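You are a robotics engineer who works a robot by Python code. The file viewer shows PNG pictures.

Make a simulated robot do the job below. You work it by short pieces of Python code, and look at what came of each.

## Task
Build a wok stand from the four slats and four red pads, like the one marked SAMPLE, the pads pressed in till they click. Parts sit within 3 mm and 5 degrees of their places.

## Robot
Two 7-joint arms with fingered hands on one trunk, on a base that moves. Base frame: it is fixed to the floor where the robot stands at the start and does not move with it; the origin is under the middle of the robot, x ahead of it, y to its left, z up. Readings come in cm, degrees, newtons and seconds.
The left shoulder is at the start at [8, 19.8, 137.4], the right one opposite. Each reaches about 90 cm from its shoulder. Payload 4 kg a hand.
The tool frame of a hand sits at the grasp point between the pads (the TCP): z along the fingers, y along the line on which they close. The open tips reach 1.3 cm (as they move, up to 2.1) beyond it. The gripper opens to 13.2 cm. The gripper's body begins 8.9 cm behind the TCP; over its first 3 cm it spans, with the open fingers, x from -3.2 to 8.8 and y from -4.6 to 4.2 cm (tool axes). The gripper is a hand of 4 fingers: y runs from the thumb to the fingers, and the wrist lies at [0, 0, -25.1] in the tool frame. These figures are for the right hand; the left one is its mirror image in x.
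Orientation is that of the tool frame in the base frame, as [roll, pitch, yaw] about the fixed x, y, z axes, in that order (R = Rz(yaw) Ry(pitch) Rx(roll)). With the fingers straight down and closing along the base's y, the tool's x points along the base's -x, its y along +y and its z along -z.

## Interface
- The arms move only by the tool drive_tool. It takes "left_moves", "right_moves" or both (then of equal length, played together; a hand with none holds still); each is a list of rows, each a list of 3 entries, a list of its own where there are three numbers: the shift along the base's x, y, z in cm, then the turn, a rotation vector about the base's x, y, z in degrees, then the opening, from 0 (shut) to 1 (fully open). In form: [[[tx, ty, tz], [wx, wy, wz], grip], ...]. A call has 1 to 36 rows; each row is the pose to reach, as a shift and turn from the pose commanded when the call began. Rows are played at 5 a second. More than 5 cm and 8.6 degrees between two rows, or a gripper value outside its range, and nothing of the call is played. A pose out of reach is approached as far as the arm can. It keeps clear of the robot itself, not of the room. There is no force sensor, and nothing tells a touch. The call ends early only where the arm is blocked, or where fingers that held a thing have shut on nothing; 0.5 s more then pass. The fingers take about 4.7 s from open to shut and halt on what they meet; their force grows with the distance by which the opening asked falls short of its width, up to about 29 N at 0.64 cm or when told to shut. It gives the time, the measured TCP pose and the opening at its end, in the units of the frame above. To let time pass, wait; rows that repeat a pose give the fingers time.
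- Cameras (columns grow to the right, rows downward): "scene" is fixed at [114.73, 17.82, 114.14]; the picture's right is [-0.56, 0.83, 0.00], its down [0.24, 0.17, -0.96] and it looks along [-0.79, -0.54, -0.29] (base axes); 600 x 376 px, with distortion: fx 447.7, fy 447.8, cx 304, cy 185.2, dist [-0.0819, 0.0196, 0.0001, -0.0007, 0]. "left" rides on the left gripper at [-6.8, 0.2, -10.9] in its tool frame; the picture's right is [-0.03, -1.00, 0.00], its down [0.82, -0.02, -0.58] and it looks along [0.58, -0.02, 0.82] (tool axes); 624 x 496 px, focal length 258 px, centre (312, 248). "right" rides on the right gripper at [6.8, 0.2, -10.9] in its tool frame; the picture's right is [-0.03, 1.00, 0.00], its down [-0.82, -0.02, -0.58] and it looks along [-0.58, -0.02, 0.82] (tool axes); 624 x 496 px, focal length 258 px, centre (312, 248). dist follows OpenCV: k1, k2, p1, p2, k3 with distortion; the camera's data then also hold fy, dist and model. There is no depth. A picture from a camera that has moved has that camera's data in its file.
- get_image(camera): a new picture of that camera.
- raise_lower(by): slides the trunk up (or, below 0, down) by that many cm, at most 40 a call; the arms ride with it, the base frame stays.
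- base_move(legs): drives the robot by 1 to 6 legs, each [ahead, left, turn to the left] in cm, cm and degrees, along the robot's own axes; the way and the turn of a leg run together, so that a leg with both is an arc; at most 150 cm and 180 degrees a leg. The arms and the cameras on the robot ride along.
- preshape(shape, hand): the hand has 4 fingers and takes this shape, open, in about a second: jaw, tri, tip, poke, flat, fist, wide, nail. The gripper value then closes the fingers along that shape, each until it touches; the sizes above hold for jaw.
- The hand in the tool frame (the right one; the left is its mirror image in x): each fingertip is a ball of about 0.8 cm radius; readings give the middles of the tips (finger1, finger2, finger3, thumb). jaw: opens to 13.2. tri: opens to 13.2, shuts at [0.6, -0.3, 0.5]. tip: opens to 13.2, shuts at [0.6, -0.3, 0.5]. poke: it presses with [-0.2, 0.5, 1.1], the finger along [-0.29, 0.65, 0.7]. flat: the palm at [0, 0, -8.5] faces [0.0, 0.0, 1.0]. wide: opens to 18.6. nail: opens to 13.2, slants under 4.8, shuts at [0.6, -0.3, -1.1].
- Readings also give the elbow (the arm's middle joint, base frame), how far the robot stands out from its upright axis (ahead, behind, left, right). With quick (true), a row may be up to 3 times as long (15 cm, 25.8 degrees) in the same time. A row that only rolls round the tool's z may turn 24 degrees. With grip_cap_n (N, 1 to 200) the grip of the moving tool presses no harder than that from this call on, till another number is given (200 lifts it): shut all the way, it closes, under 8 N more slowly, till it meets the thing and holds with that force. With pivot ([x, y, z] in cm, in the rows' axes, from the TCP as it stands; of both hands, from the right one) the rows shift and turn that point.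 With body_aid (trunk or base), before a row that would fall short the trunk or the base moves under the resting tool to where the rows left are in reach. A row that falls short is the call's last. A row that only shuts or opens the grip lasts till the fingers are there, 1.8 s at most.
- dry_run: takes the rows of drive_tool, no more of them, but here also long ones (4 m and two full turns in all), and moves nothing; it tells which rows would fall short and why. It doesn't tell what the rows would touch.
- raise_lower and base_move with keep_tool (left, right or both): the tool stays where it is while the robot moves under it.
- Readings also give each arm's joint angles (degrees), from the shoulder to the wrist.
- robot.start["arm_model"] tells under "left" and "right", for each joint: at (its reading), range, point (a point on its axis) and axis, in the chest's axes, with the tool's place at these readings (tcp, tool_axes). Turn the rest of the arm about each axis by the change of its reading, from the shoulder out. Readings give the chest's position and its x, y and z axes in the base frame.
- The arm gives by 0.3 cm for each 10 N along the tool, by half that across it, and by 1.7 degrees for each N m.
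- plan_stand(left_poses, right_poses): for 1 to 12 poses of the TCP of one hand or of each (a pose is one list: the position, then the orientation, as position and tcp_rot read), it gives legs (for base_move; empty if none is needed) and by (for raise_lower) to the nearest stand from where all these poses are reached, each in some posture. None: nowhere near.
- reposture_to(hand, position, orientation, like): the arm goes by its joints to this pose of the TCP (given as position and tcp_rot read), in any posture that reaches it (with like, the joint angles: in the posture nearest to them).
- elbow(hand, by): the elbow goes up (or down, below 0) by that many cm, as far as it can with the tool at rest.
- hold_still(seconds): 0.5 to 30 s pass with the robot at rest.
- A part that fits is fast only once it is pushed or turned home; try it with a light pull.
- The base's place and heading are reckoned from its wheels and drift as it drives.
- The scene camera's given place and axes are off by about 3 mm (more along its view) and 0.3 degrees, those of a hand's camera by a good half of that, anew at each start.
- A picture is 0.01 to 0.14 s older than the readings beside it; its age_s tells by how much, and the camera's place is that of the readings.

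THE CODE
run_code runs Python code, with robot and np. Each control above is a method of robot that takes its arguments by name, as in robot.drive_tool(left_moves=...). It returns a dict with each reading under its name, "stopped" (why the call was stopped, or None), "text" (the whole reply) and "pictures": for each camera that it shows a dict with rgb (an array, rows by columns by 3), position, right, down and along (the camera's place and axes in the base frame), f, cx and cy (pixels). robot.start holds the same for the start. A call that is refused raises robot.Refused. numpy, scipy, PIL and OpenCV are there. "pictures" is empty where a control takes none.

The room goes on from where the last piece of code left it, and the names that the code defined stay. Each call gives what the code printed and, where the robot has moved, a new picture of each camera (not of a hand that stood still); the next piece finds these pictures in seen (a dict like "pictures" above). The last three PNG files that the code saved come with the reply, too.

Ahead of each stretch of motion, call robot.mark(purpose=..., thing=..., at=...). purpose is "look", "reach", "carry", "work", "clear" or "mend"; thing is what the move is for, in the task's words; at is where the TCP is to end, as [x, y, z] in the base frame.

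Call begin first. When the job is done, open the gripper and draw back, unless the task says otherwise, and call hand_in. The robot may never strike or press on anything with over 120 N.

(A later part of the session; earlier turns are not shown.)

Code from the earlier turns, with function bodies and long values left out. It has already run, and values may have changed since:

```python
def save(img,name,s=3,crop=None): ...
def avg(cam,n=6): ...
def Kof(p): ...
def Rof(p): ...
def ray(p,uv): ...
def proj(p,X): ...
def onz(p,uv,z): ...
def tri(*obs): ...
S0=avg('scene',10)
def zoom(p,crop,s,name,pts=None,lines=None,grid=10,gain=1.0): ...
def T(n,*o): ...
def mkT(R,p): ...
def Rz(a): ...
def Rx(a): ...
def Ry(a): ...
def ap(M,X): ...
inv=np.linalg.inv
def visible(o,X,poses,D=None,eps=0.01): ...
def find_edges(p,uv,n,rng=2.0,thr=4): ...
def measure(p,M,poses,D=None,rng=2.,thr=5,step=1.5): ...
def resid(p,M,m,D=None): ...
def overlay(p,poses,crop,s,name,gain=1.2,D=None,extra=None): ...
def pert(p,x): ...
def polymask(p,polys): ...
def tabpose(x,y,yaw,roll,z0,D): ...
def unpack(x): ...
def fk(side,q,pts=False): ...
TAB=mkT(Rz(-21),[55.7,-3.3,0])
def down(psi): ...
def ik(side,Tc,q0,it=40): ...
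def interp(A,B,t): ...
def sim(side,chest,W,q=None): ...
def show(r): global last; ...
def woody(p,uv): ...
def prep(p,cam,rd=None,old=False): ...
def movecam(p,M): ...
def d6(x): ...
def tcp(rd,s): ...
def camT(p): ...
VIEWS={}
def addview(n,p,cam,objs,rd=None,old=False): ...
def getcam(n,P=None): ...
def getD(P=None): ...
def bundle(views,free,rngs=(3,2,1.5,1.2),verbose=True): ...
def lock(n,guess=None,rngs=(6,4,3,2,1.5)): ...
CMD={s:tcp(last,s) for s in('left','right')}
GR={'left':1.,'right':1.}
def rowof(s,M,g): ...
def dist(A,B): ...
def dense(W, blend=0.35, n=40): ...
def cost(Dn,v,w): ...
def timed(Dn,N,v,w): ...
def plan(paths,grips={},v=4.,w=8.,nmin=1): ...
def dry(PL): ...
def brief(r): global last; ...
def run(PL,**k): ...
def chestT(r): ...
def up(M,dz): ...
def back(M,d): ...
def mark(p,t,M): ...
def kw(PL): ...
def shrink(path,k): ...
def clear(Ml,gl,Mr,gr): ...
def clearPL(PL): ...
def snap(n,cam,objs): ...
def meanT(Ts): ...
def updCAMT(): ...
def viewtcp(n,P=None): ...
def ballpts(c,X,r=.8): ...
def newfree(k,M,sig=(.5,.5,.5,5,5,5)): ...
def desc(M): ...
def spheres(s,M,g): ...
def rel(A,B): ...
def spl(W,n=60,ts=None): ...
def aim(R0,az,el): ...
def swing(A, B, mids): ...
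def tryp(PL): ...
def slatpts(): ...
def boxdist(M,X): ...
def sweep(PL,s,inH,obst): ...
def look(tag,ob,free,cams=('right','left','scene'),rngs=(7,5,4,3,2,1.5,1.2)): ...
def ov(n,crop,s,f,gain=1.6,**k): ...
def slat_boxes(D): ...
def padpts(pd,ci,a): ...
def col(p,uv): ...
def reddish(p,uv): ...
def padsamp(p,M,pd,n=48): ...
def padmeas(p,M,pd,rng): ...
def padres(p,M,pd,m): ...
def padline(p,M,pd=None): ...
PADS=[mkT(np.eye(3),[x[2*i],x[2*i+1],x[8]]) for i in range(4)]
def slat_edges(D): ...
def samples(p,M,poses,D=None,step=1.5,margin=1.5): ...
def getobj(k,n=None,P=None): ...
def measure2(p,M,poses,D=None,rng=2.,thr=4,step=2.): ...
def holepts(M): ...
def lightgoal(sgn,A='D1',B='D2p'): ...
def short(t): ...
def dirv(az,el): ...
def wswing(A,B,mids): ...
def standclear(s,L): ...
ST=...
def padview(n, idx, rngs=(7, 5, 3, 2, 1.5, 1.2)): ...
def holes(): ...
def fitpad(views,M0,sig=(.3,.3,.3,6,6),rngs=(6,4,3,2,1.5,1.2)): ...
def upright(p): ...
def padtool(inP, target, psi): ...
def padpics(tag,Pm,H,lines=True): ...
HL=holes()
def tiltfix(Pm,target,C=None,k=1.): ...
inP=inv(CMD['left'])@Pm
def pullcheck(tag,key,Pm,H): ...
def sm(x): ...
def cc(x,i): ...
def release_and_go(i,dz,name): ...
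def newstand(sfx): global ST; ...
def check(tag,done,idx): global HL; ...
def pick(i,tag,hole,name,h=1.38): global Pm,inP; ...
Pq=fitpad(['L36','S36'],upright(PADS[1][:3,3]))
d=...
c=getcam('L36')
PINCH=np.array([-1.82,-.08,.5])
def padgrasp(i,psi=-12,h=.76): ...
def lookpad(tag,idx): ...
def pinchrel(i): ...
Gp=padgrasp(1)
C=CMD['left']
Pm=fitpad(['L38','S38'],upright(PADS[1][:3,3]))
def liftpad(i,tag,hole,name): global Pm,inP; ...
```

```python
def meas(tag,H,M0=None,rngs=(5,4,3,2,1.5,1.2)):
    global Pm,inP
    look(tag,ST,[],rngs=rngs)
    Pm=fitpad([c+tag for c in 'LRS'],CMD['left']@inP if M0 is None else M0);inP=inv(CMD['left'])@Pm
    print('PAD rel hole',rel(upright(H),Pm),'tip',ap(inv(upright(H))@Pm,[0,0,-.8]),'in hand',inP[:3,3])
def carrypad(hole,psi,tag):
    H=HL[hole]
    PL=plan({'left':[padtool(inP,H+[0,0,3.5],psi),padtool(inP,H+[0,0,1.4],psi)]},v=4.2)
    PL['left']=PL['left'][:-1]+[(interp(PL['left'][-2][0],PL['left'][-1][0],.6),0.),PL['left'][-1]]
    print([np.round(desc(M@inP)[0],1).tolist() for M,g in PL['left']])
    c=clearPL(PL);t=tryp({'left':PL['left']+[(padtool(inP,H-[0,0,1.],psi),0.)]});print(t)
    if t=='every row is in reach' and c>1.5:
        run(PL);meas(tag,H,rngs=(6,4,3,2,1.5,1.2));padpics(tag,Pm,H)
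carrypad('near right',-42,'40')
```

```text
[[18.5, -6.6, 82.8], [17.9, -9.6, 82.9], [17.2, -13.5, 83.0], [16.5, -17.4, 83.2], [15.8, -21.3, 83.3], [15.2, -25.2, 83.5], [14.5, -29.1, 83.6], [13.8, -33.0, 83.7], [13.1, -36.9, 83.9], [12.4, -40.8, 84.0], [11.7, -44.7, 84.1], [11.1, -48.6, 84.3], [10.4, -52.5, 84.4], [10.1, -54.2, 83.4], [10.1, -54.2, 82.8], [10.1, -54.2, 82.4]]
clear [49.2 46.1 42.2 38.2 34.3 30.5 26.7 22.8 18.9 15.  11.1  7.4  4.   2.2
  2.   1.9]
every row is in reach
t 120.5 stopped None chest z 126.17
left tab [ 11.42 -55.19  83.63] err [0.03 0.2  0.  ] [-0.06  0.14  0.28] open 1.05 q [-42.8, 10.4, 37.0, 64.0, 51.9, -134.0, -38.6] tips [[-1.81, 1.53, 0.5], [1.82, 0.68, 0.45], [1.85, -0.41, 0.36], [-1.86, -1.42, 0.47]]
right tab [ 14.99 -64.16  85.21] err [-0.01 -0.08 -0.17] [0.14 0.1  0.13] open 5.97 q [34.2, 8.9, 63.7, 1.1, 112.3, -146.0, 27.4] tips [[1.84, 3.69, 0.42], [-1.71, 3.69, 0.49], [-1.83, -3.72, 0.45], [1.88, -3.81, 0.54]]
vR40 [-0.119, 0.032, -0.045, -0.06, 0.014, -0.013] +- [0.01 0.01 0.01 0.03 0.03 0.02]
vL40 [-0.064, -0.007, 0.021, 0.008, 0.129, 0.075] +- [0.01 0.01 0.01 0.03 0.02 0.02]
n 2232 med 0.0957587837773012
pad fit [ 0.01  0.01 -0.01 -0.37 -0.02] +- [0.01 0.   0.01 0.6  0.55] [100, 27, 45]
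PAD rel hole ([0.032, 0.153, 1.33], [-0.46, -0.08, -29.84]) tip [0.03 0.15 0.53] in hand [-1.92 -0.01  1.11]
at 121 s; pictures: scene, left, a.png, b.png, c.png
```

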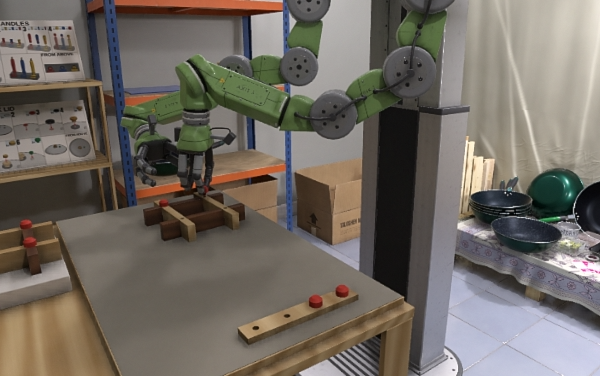

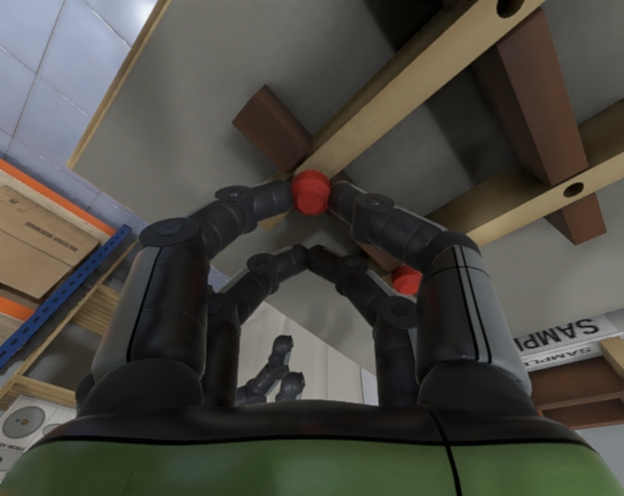

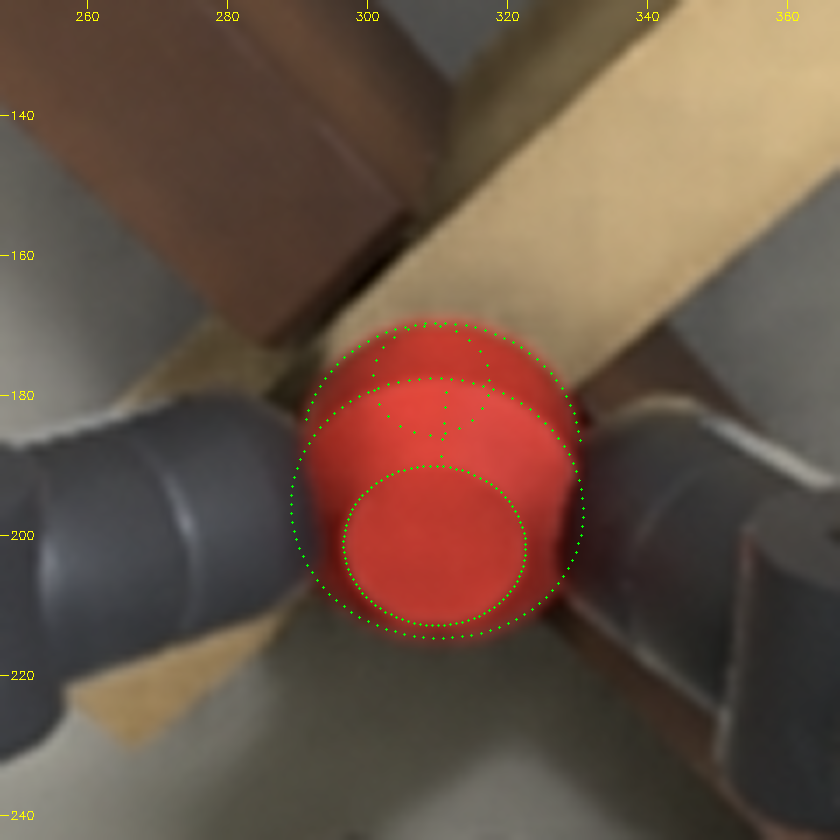

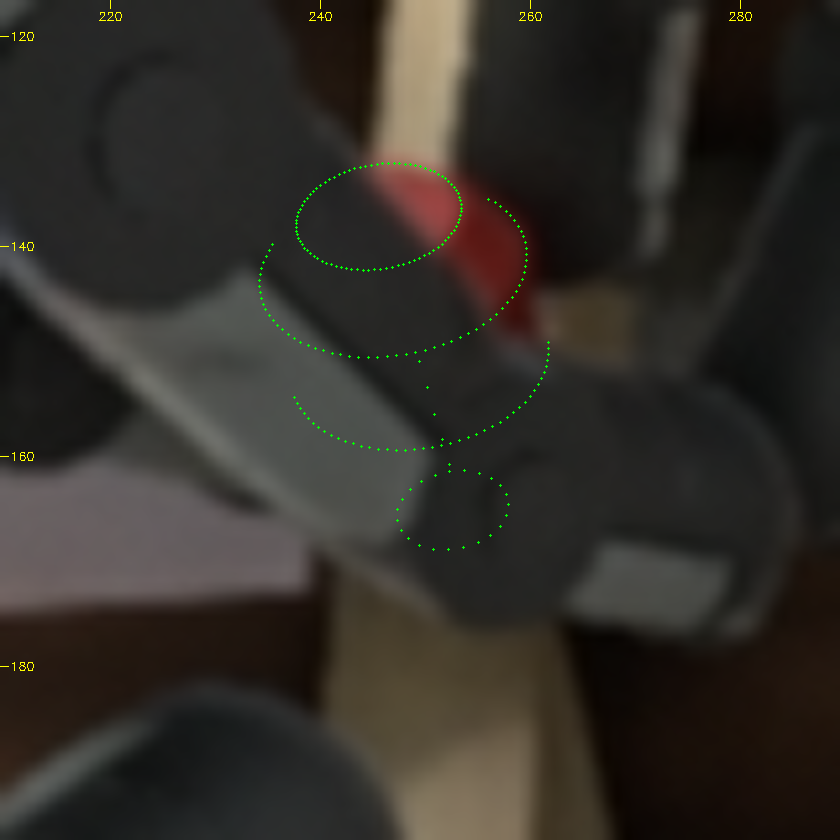

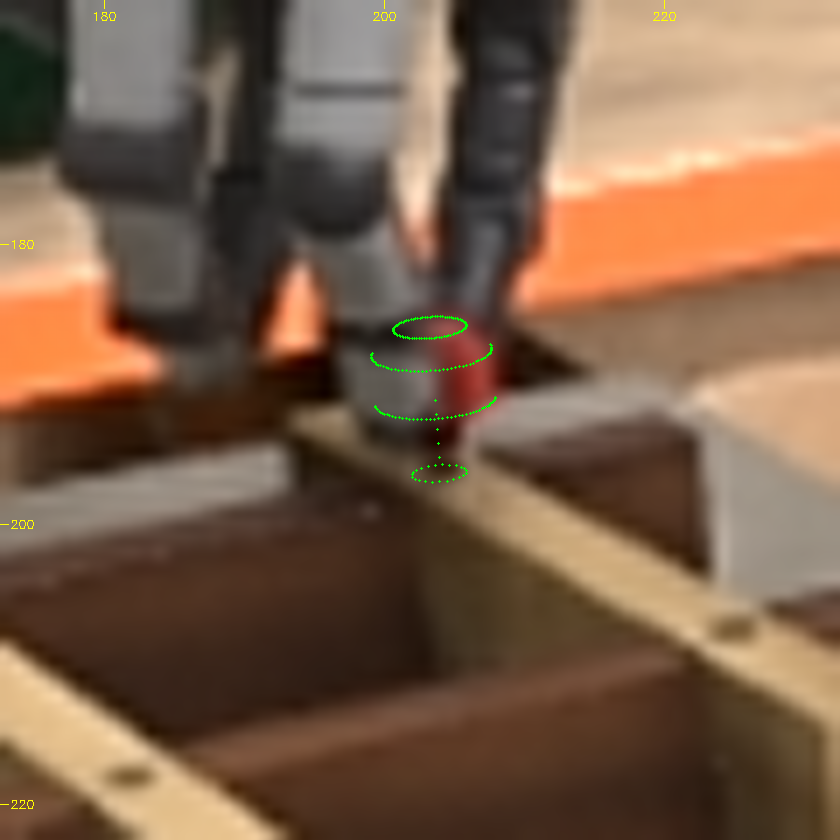

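```python
H0=HL['near right'];T0=tiltfix(Pm,H0,k=0)
mark('work','press the second red pad into its hole',T0)
r=run({'left':[(up(T0,d),0.) for d in(1.2,1.0,.75,.45,.2,0,-.15)]})
meas('41',H0,M0=upright(H0+[0,0,.1]));padpics('41',Pm,H0)
```

```text
t 122.1 stopped None chest z 126.14
left tab [ 11.53 -55.39  82.53] err [ 0.07 -0.03  0.44] [-0.09  0.15  0.01] open 1.03 q [-42.8, 10.9, 35.1, 63.8, 50.1, -131.0, -40.5] tips [[-1.83, 1.5, 0.54], [1.82, 0.68, 0.45], [1.85, -0.41, 0.36], [-1.88, -1.45, 0.46]]
right tab [ 14.93 -64.14  85.25] err [-0.08  0.03 -0.09] [-0.01 -0.05  0.08] open 5.97 q [34.2, 8.9, 63.6, 1.1, 112.3, -145.9, 27.3] tips [[1.84, 3.69, 0.42], [-1.71, 3.69, 0.49], [-1.83, -3.72, 0.45], [1.88, -3.81, 0.54]]
vR41 [-0.061, -0.025, -0.046, -0.032, 0.07, 0.057] +- [0.02 0.01 0.01 0.03 0.03 0.02]
vL41 [-0.123, -0.08, -0.027, 0.075, 0.201, 0.026] +- [0.01 0.01 0.01 0.03 0.02 0.02]
n 2279 med 0.09989472527078148
pad fit [-0.02  0.07  0.09 -0.76  0.15] +- [0.01 0.01 0.01 0.5  0.65] [101, 35, 43]
PAD rel hole ([-0.026, 0.057, 0.189], [-0.76, 0.15, -0.0]) tip [-0.03  0.05 -0.61] in hand [-1.91 -0.02  1.08]
at 122 s; pictures: scene, left, a.png, b.png, c.png
```

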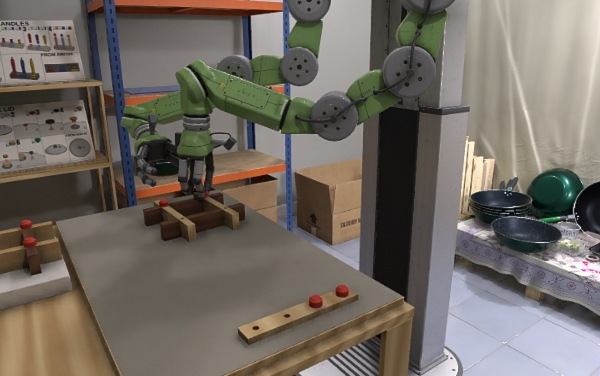

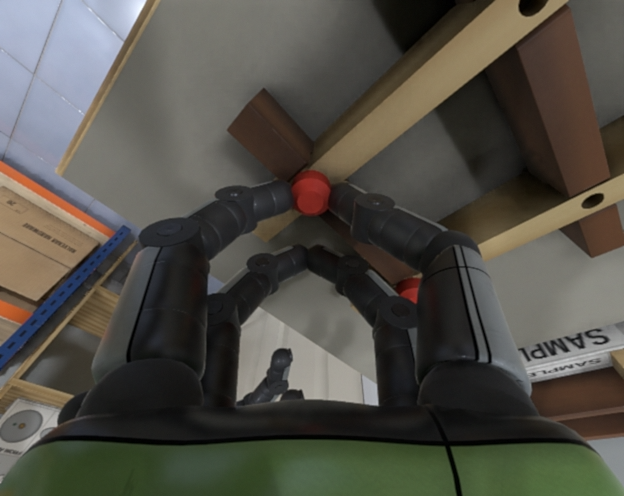

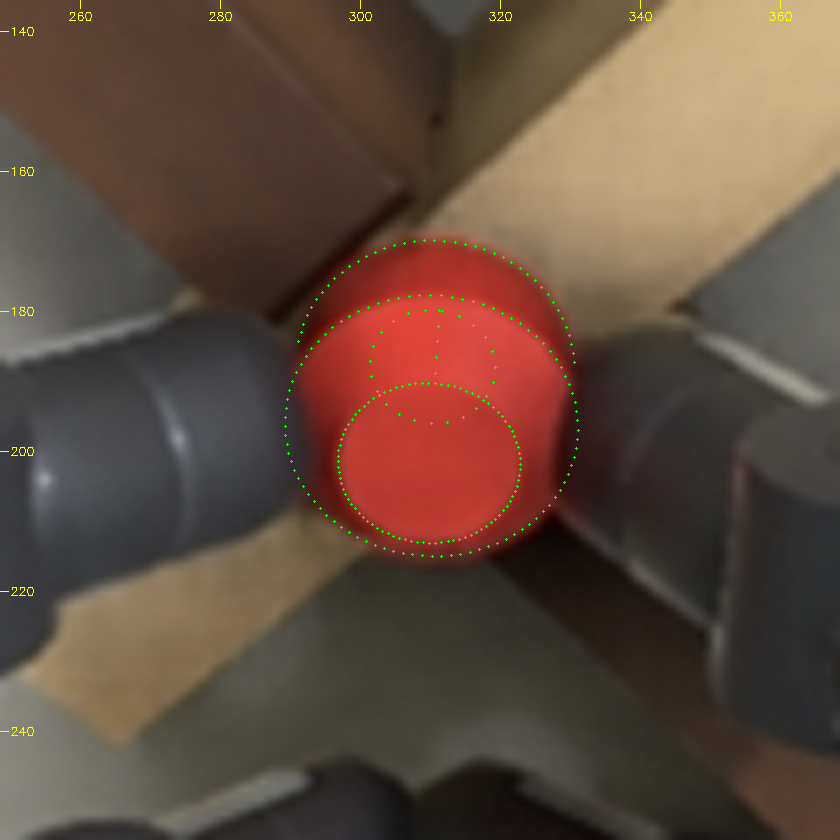

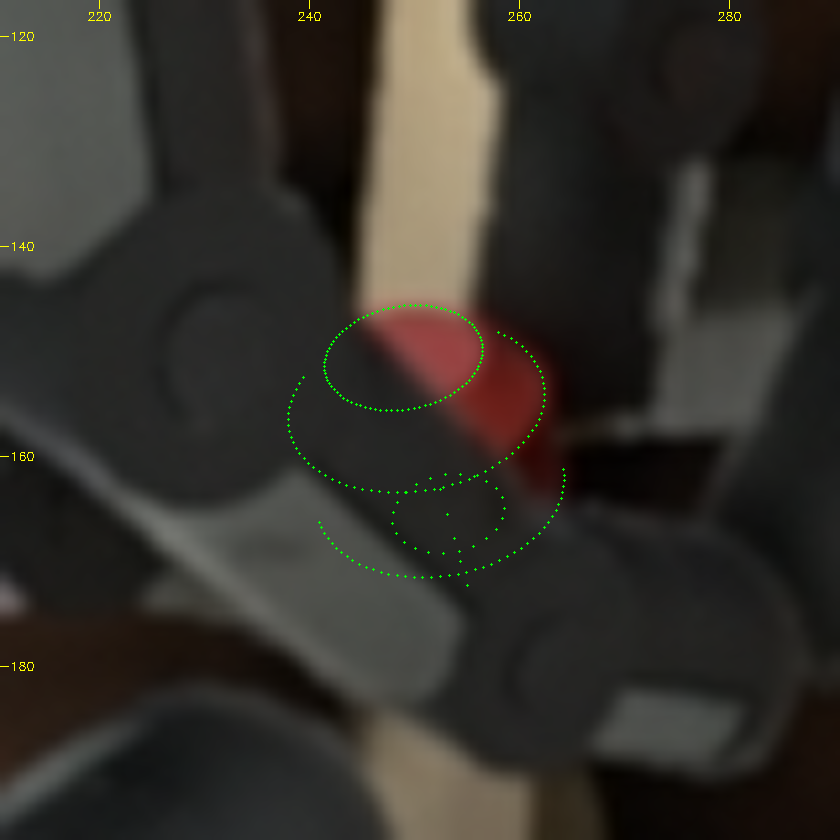

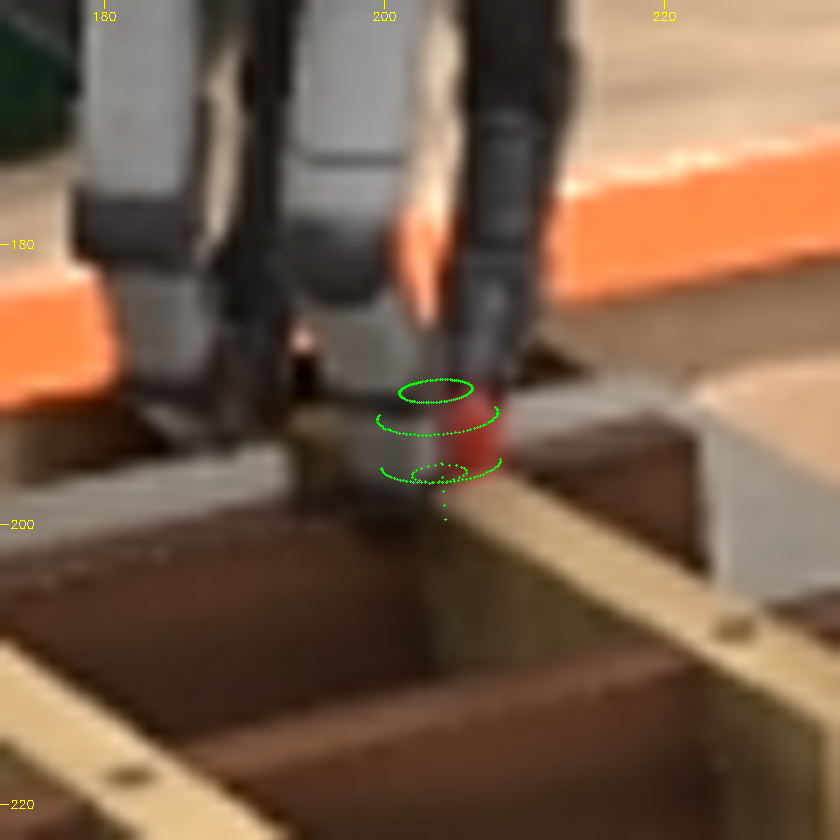

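```python
C=up(CMD['left'],-.33);CMD['left']=C
mark('work','press the second red pad home from the top',up(C,1.6))
r=run({'left':[(up(C,.3),0.),(up(C,.3),.22),(up(C,1.2),.22),(up(C,2.1),.22)]})
meas('42',H0,M0=Pm);padpics('42',Pm,H0);print(TAB[:3,:3].T@(ap(CMD['left'],PINCH)-H0))
```

```text
t 124.1 stopped None chest z 126.25
left tab [ 11.54 -55.3   84.31] err [ 0.12 -0.01  0.14] [ 0.04  0.02 -0.19] open 3.01 q [-42.9, 10.3, 38.4, 63.4, 52.8, -135.2, -37.7] tips [[-1.79, 2.23, 0.52], [1.8, 2.16, 0.46], [1.82, -2.22, 0.48], [-1.89, -2.29, 0.55]]
right tab [ 14.98 -64.15  85.22] err [ 0.04 -0.08 -0.11] [0.03 0.14 0.18] open 5.97 q [34.2, 8.9, 63.7, 1.1, 112.3, -146.0, 27.4] tips [[1.84, 3.69, 0.42], [-1.71, 3.69, 0.49], [-1.83, -3.72, 0.45], [1.88, -3.81, 0.54]]
vR42 [-0.069, -0.011, -0.084, -0.023, 0.037, 0.032] +- [0.01 0.01 0.01 0.03 0.03 0.02]
vL42 [-0.103, -0.13, -0.07, 0.073, 0.233, -0.034] +- [0.01 0.01 0.01 0.04 0.03 0.02]
n 2264 med 0.10334808316176942
pad fit [-0.   -0.03  0.01  0.62 -0.08] +- [0.01 0.01 0.01 0.53 0.82] [112, 59, 84]
PAD rel hole ([-0.026, 0.037, 0.203], [-0.14, 0.07, -0.0]) tip [-0.03  0.04 -0.6 ] in hand [-1.98 -0.03  2.83]
[0.02 0.17 2.54]
at 124 s; pictures: scene, left, a.png, b.png, c.png
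```

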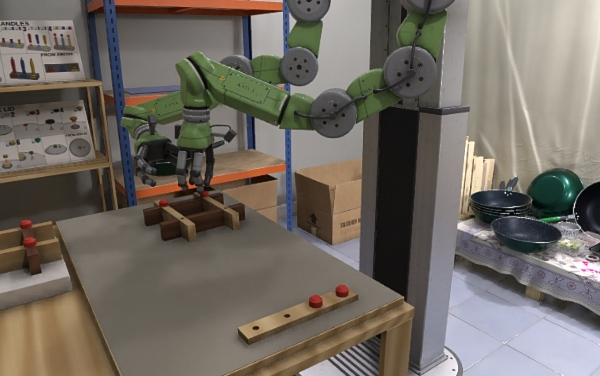

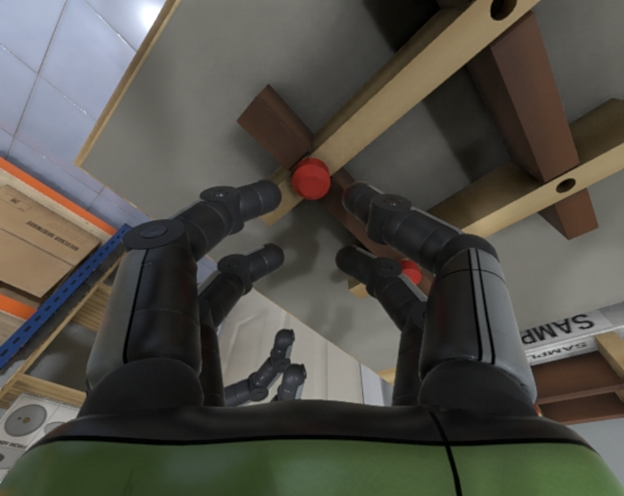

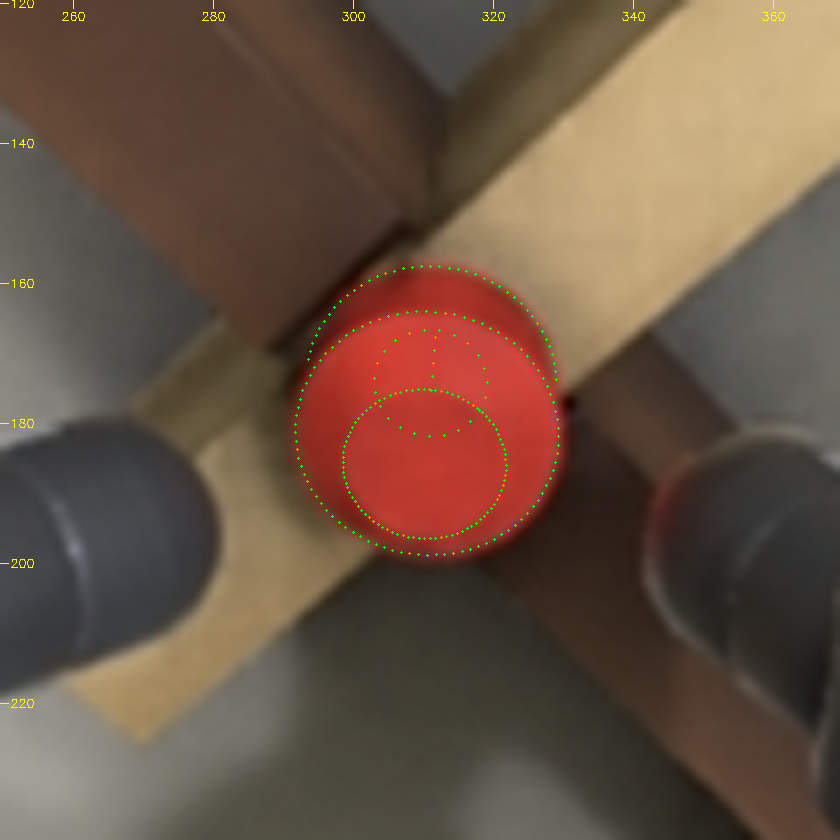

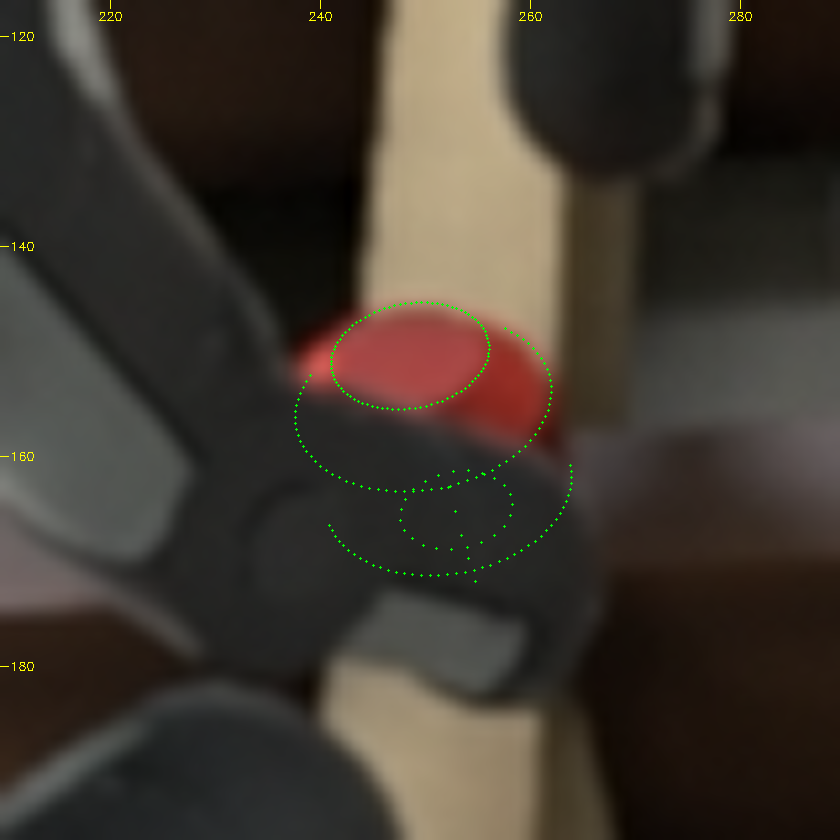

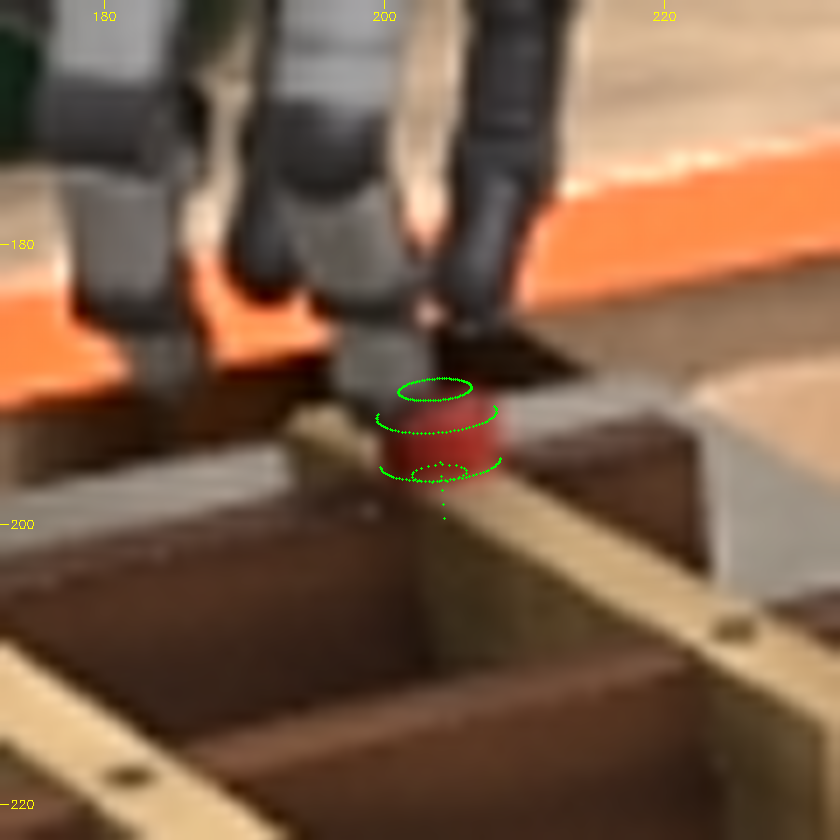

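```python
def atpinch(p,C=None):
    C=CMD['left'] if C is None else C;return mkT(C[:3,:3],p-C[:3,:3]@PINCH)
Hc=np.r_[Pm[:2,3],H0[2]]
T1=atpinch(Hc+[0,0,2.55])
r=run({'left':[(T1,.22),(T1,0.)]+[(atpinch(Hc+[0,0,d]),0.) for d in(2.2,1.8,1.4,1.05)]},grip_cap_n=20);Tc=CMD['left'].copy()
meas('43',H0,M0=upright(Hc+[0,0,.1]));padpics('43',Pm,H0);print(TAB[:3,:3].T@(ap(CMD['left'],PINCH)-H0))
```

```text
t 126.4 stopped None chest z 126.31
left tab [ 11.47 -55.5   83.81] err [ 0.08 -0.16  1.14] [-0.33 -0.08 -0.17] open 0.0 q [-43.0, 11.2, 36.9, 62.9, 51.3, -133.3, -39.0] tips [[-1.82, 0.91, 0.62], [1.77, 0.53, 0.53], [1.79, -0.75, 0.53], [-1.93, -0.46, 0.47]]
right tab [ 14.95 -64.14  85.35] err [-0.01 -0.01  0.02] [-0.03  0.03  0.16] open 5.97 q [34.2, 9.1, 63.3, 1.2, 112.2, -145.9, 27.2] tips [[1.84, 3.69, 0.42], [-1.71, 3.69, 0.49], [-1.83, -3.72, 0.45], [1.88, -3.81, 0.54]]
vR43 [-0.055, 0.01, -0.091, -0.04, 0.092, 0.09] +- [0.01 0.01 0.01 0.03 0.03 0.02]
vL43 [-0.144, -0.028, 0.075, 0.017, 0.119, 0.013] +- [0.01 0.01 0.01 0.04 0.03 0.02]
n 2136 med 0.09817115902959635
pad fit [-0.01 -0.04 -0.04  0.52  0.98] +- [0.01 0.01 0.02 0.63 0.64] [58, 81]
PAD rel hole ([-0.051, 0.008, 0.055], [0.52, 0.98, 0.0]) tip [-0.07  0.01 -0.74] in hand [-2.2  -0.05  2.5 ]
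[ 0.15 -0.04  2.08]
at 126 s; pictures: scene, left, a.png, b.png, c.png
```

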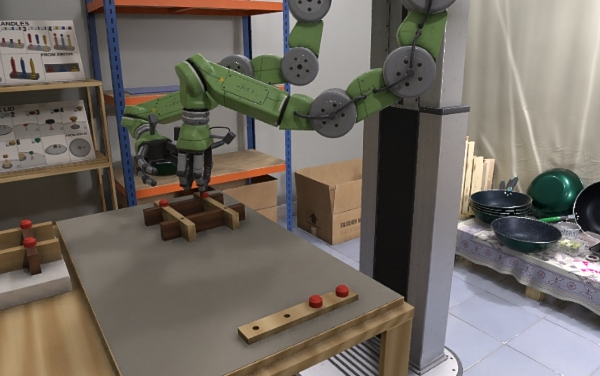

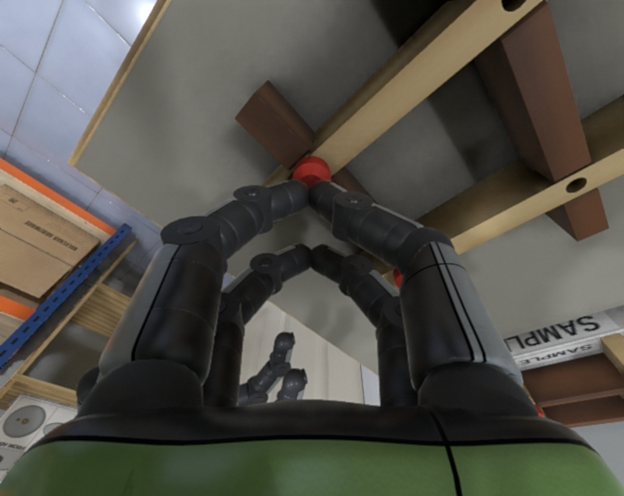

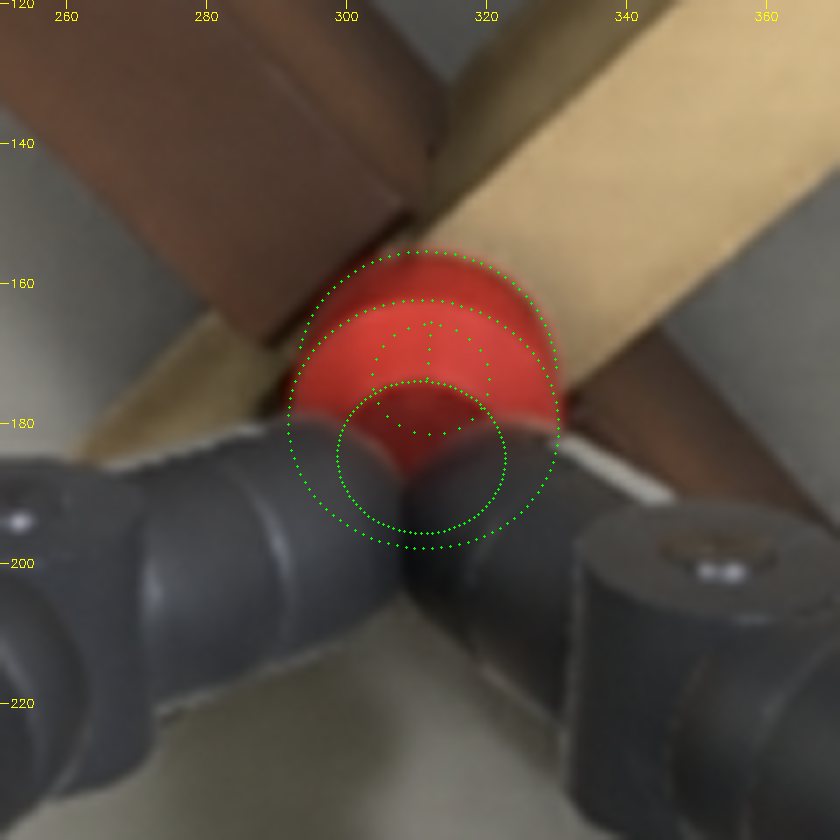

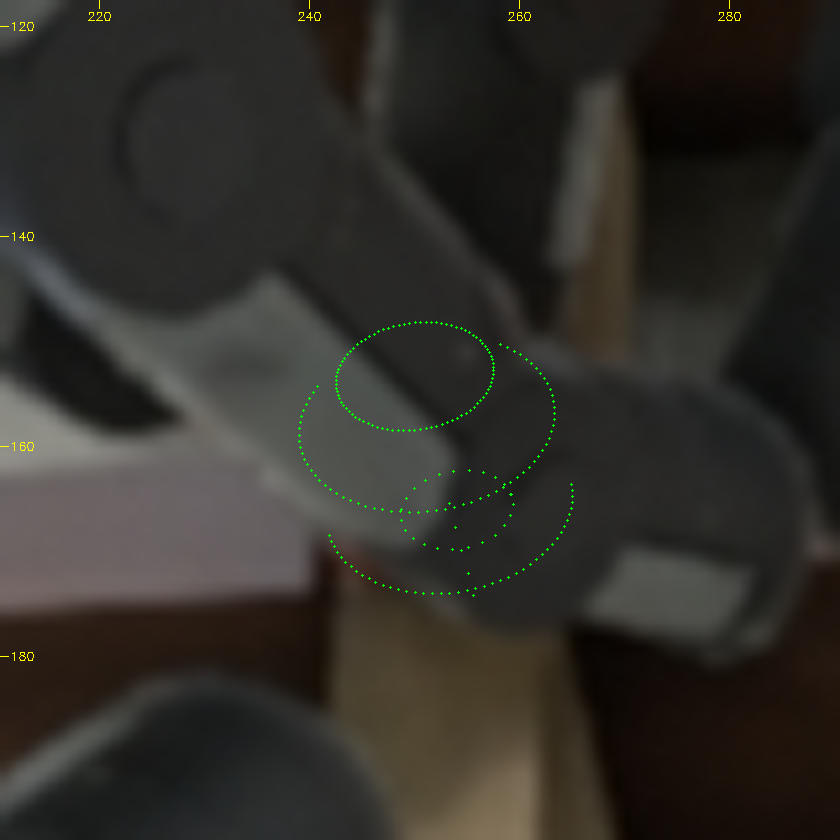

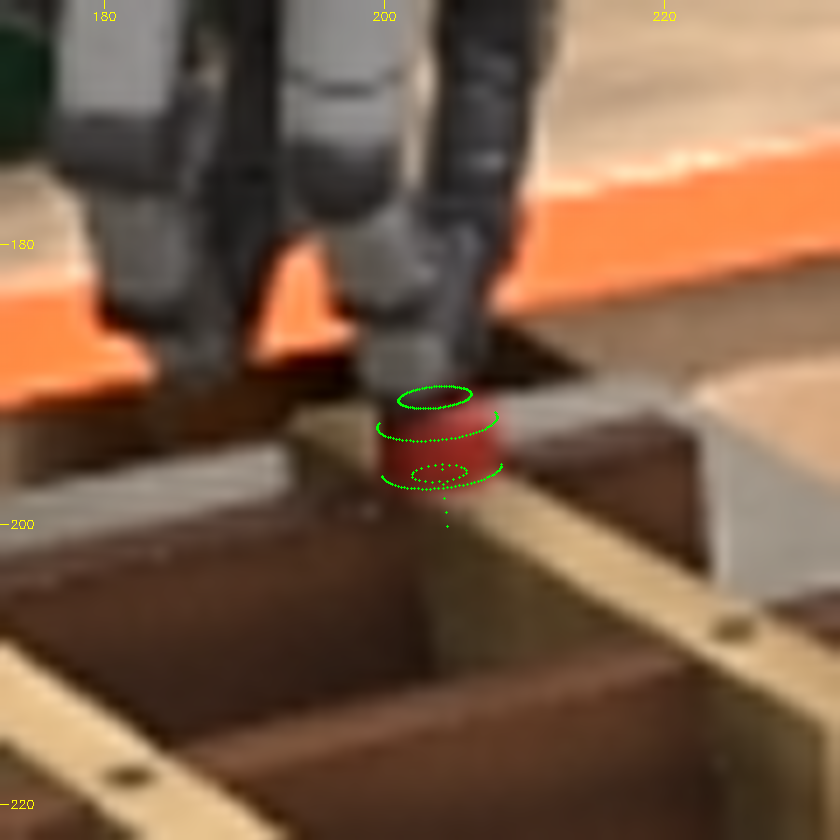

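```python
def pulltest(tag,key,H,Tc,name):
    global C,Pm
    Hc=np.r_[Pm[:2,3],H[2]];CMD['left']=Tc
    mark('work','try '+name+' with a light pull',atpinch(Hc+[0,0,1.3]))
    run({'left':[(atpinch(Hc+[0,0,2.35]),0.),(atpinch(Hc+[0,0,2.35]),.22)]+[(atpinch(Hc+[0,0,d]),.22) for d in(1.6,1.0,.8)]+[(atpinch(Hc+[0,0,.8]),0.)]},grip_cap_n=10)
    meas(tag,H,M0=Pm);print('pinch',TAB[:3,:3].T@(ap(CMD['left'],PINCH)-H))
    C=CMD['left'];run({'left':[(up(C,.25),0.),(up(C,.5),0.)]})
    P2=pullcheck(tag+'b',key,Pm,H)
    zoom(VIEWS['S'+tag][0],(130,180,260,250),8,'a.png',gain=1.6);zoom(VIEWS['S'+tag+'b'][0],(130,180,260,250),8,'b.png',gain=1.6);ov('L'+tag+'b',(150,0,624,300),3,'c.png')
pulltest('44',ST[3],H0,Tc,'the second pad')
```

```text
t 130.2 stopped None chest z 126.15
left tab [ 11.46 -55.55  82.49] err [ 0.08 -0.18  0.07] [-0.2   0.1   0.02] open 1.07 q [-43.1, 10.7, 35.8, 63.1, 49.8, -130.9, -40.3] tips [[-1.72, 1.49, 0.46], [1.87, 0.78, 0.4], [1.8, -0.37, 0.33], [-1.86, -1.71, 0.51]]
right tab [ 15.08 -64.15  85.3 ] err [ 0.17 -0.15 -0.09] [ 0.15  0.05 -0.05] open 5.97 q [34.2, 8.9, 63.7, 1.1, 112.3, -146.0, 27.4] tips [[1.84, 3.69, 0.42], [-1.71, 3.69, 0.49], [-1.83, -3.72, 0.45], [1.88, -3.81, 0.54]]
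vR44 [-0.078, -0.095, 0.05, -0.095, 0.089, 0.094] +- [0.02 0.01 0.01 0.03 0.03 0.03]
vL44 [-0.028, -0.074, -0.04, 0.149, 0.239, 0.073] +- [0.01 0.01 0.01 0.03 0.03 0.02]
n 2226 med 0.12048519939890401
pad fit [-0.    0.01  0.05 -0.63 -1.04] +- [0.01 0.   0.01 0.5  0.65] [99, 38, 41]
PAD rel hole ([-0.038, 0.009, 0.109], [-0.11, -0.05, 0.0]) tip [-0.04  0.01 -0.69] in hand [-2.01 -0.15  1.18]
pinch [ 0.02 -0.11  0.81]
t 130.9 stopped None chest z 126.15
left tab [ 11.36 -55.42  82.94] err [0.01 0.11 0.01] [-0.12  0.08 -0.16] open 1.06 q [-43.1, 10.4, 36.6, 63.2, 50.5, -131.9, -39.8] tips [[-1.76, 1.44, 0.47], [1.87, 0.78, 0.4], [1.8, -0.37, 0.33], [-1.86, -1.71, 0.51]]
right tab [ 15.07 -64.15  85.3 ] err [ 0.07 -0.12  0.02] [ 0.12  0.11 -0.03] open 5.97 q [34.2, 8.9, 63.7, 1.1, 112.3, -146.0, 27.4] tips [[1.84, 3.69, 0.42], [-1.71, 3.69, 0.49], [-1.83, -3.72, 0.45], [1.88, -3.81, 0.54]]
L2x44b [0.029, -0.029, -0.333, -2.881, -1.52, -0.184] +- [0.01 0.01 0.01 0.14 0.07 0.05]
vR44b [-0.127, -0.017, 0.004, -0.024, 0.105, -0.019] +- [0.02 0.01 0.02 0.03 0.04 0.03]
vL44b [-0.223, -0.055, -0.033, 0.045, 0.346, -0.32] +- [0.01 0.01 0.01 0.04 0.03 0.02]
n 1949 med 0.12784448504347765
pad fit [ 0.06  0.09  0.08 -2.08 -2.14] +- [0.01 0.01 0.01 0.56 0.54] [102, 39, 39]
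hole rose [-0.08  0.11  0.47] pad ([0.053, 0.067, 0.569], [-2.19, -2.19, 0.04]) in hand ([-1.988, -0.178, 1.149], [-176.83, -0.52, -41.22])
at 131 s; pictures: scene, left, a.png, b.png, c.png
```

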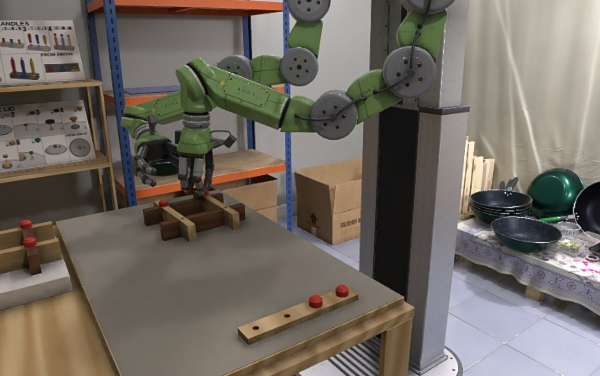

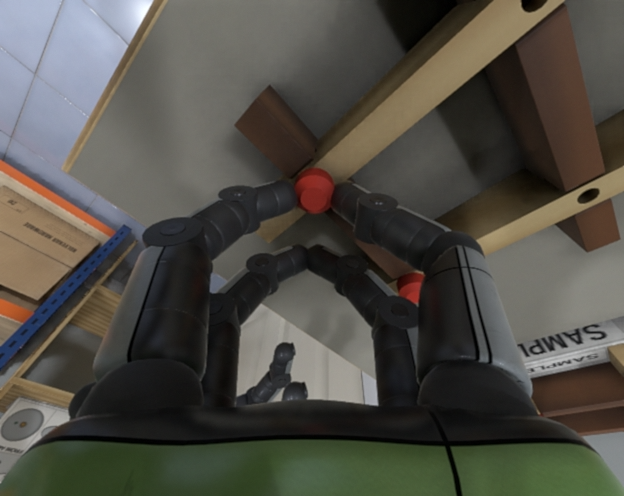

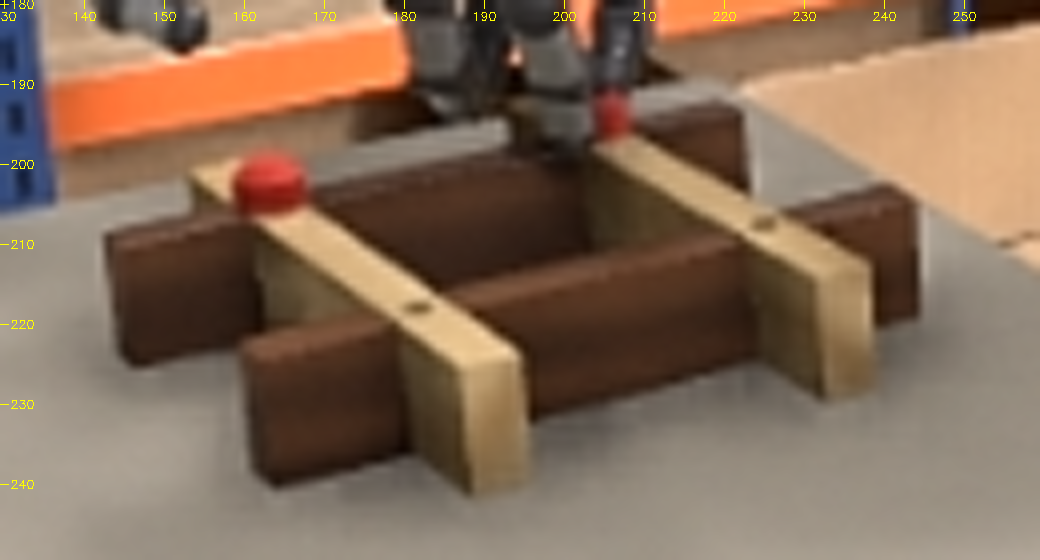

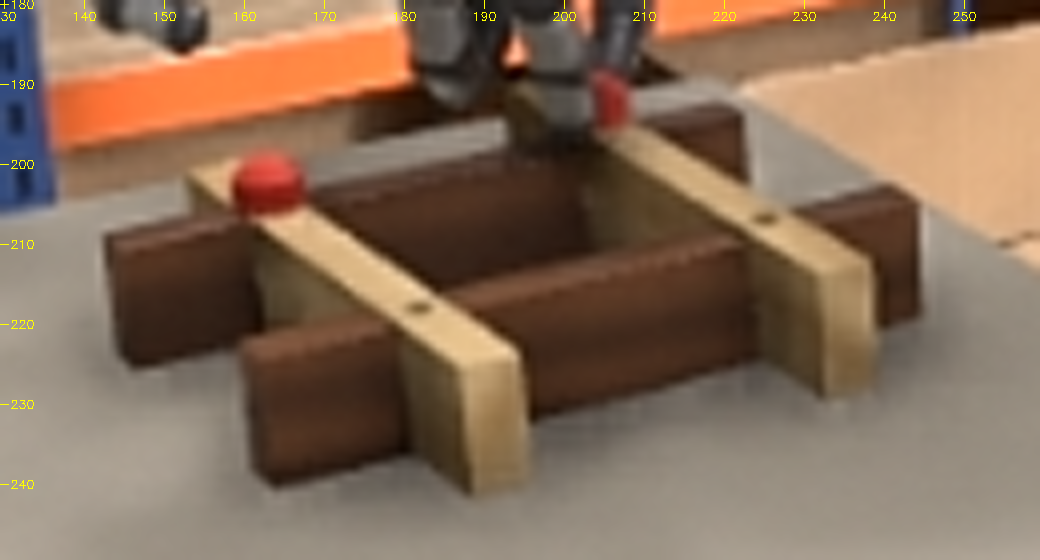

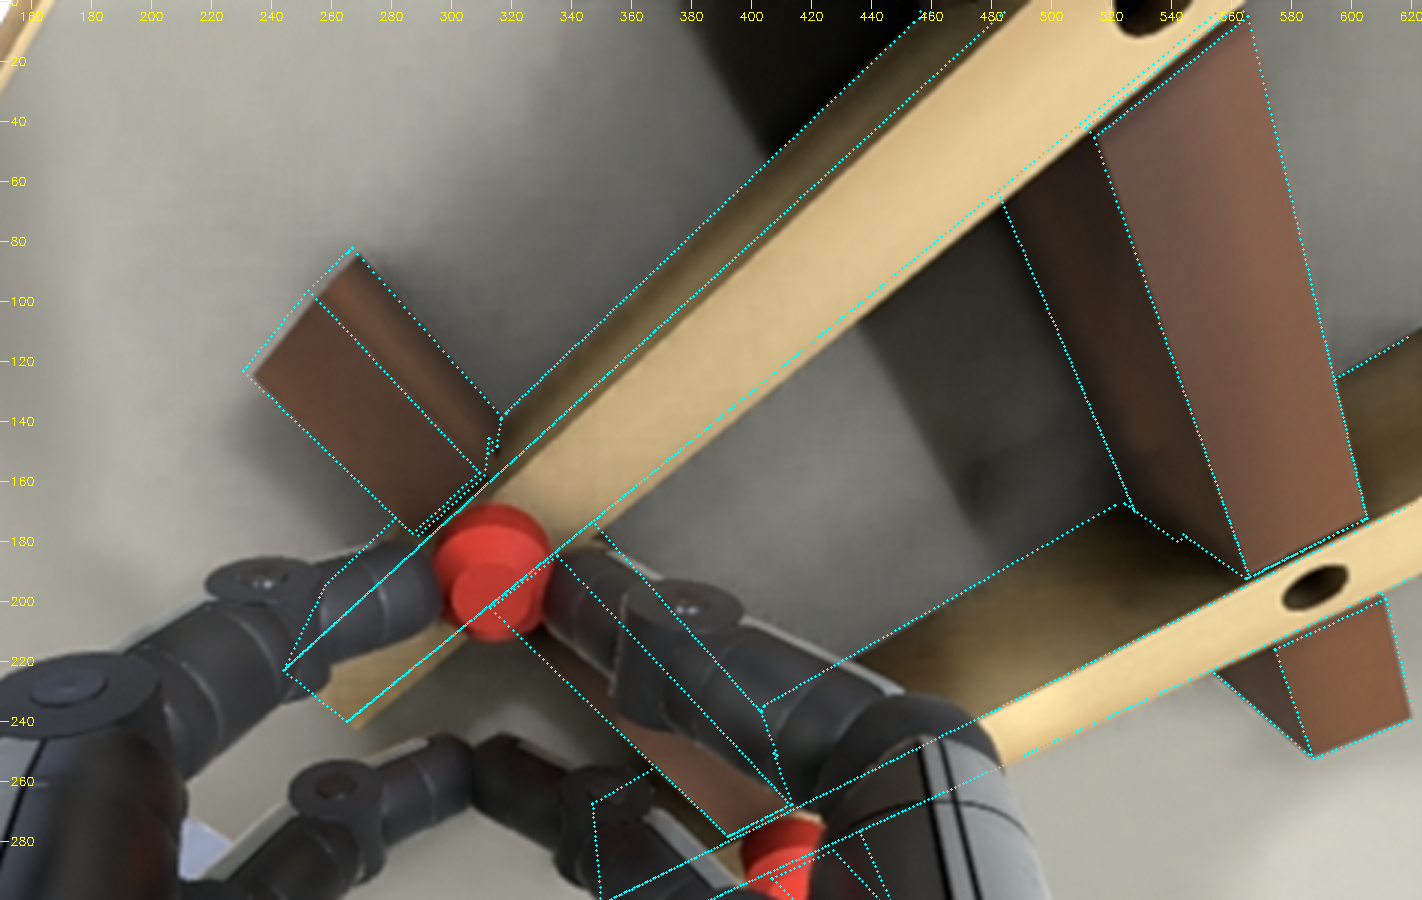

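```python
def setback(name):
    C=up(CMD['left'],-.6);mark('clear',name,up(C,2.6))
    run({'left':[(up(C,.25),0.),(C,0.),(C,.23),(up(C,1),.23),(up(C,2.4),.23)]})
setback('the second red pad')
T=atpinch(HL['far right']+[0,0,2.7]);mark('reach','the first red pad',atpinch(HL['far right']+[0,0,.8]))
PL=plan({'left':[T]},v=3);t=tryp(PL);c=clearPL(PL);print(t,clear(up(T,-2),.23,CMD['right'],GR['right']))
if t=='every row is in reach' and c>1: run(PL)
def survey(tag,done):
    global HL,PF
    newstand('s'+tag);look(tag,ST,ST,rngs=(7,5,4,3,2,1.5,1.2));HL=holes();PF={}
    for h in done: PF[h]=fitpad([c+tag for c in 'LRS'],upright(HL[h]+[0,0,.06]),sig=(.2,.2,.3,3,3),rngs=(4,3,2,1.5));print(h,rel(upright(HL[h]),PF[h]))
survey('45',['far right','near right']);ov('L45',(0,0,624,330),2.5,'a.png')
```

```text
t 133.2 stopped None chest z 126.15
left tab [ 11.42 -55.49  84.78] err [-0.05 -0.01  0.11] [-0.05  0.03 -0.46] open 3.13 q [-43.0, 10.1, 39.9, 62.5, 53.1, -135.7, -37.1] tips [[-1.88, 2.42, 0.47], [1.77, 2.3, 0.49], [1.77, -2.36, 0.47], [-1.96, -2.32, 0.52]]
right tab [ 15.07 -64.14  85.3 ] err [ 0.13 -0.07  0.02] [ 0.07  0.2  -0.12] open 5.97 q [34.2, 8.9, 63.7, 1.1, 112.3, -146.0, 27.4] tips [[1.84, 3.69, 0.42], [-1.71, 3.69, 0.49], [-1.83, -3.72, 0.45], [1.88, -3.81, 0.54]]
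clear [1.6 1.7 3.  2.1 1.9 1.9]
every row is in reach 1.4425123072526378
t 134.9 stopped None chest z 126.15
left tab [ 21.42 -54.83  84.43] err [ 0.08 -0.01  0.1 ] [ 0.12  0.12 -0.46] open 3.13 q [-35.5, 30.7, 25.6, 48.1, 45.7, -123.1, -53.0] tips [[-1.88, 2.42, 0.47], [1.77, 2.3, 0.49], [1.77, -2.36, 0.47], [-1.96, -2.32, 0.52]]
right tab [ 15.07 -64.15  85.29] err [ 0.13 -0.08  0.01] [ 0.07  0.2  -0.12] open 5.97 q [34.2, 8.7, 63.9, 1.1, 112.4, -146.0, 27.4] tips [[1.84, 3.69, 0.42], [-1.71, 3.69, 0.49], [-1.83, -3.72, 0.45], [1.88, -3.81, 0.54]]
D1s45 [50.463, -59.03, -18.134] +- [0.01 0.01 0.06]
D2s45 [53.465, -49.538, -18.049] +- [0.01 0.01 0.07]
L1s45 [56.687, -55.817, -107.714] +- [0.01 0.01 0.04]
L2s45 [47.259, -52.702, 72.449] +- [0.01 0.02 0.05]
vR45 [0.026, -0.069, -0.02, -0.101, -0.076, 0.032] +- [0.02 0.02 0.01 0.03 0.04 0.04]
vL45 [-0.012, 0.047, -0.16, 0.005, 0.01, 0.038] +- [0.02 0.01 0.01 0.04 0.04 0.04]
n 2204 med 0.08004169302284127
pad fit [-0.03  0.    0.01 -0.07 -0.55] +- [0.01 0.   0.01 0.53 0.64] [109, 68, 97]
far right ([-0.019, 0.002, 0.067], [-0.07, -0.55, 0.0])
pad fit [ 0.04  0.07 -0.02 -0.51 -0.92] +- [0.   0.01 0.01 0.59 0.48] [39, 104, 100]
near right ([0.049, 0.06, 0.043], [-0.51, -0.92, 0.0])
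at 135 s; pictures: scene, left, a.png
```

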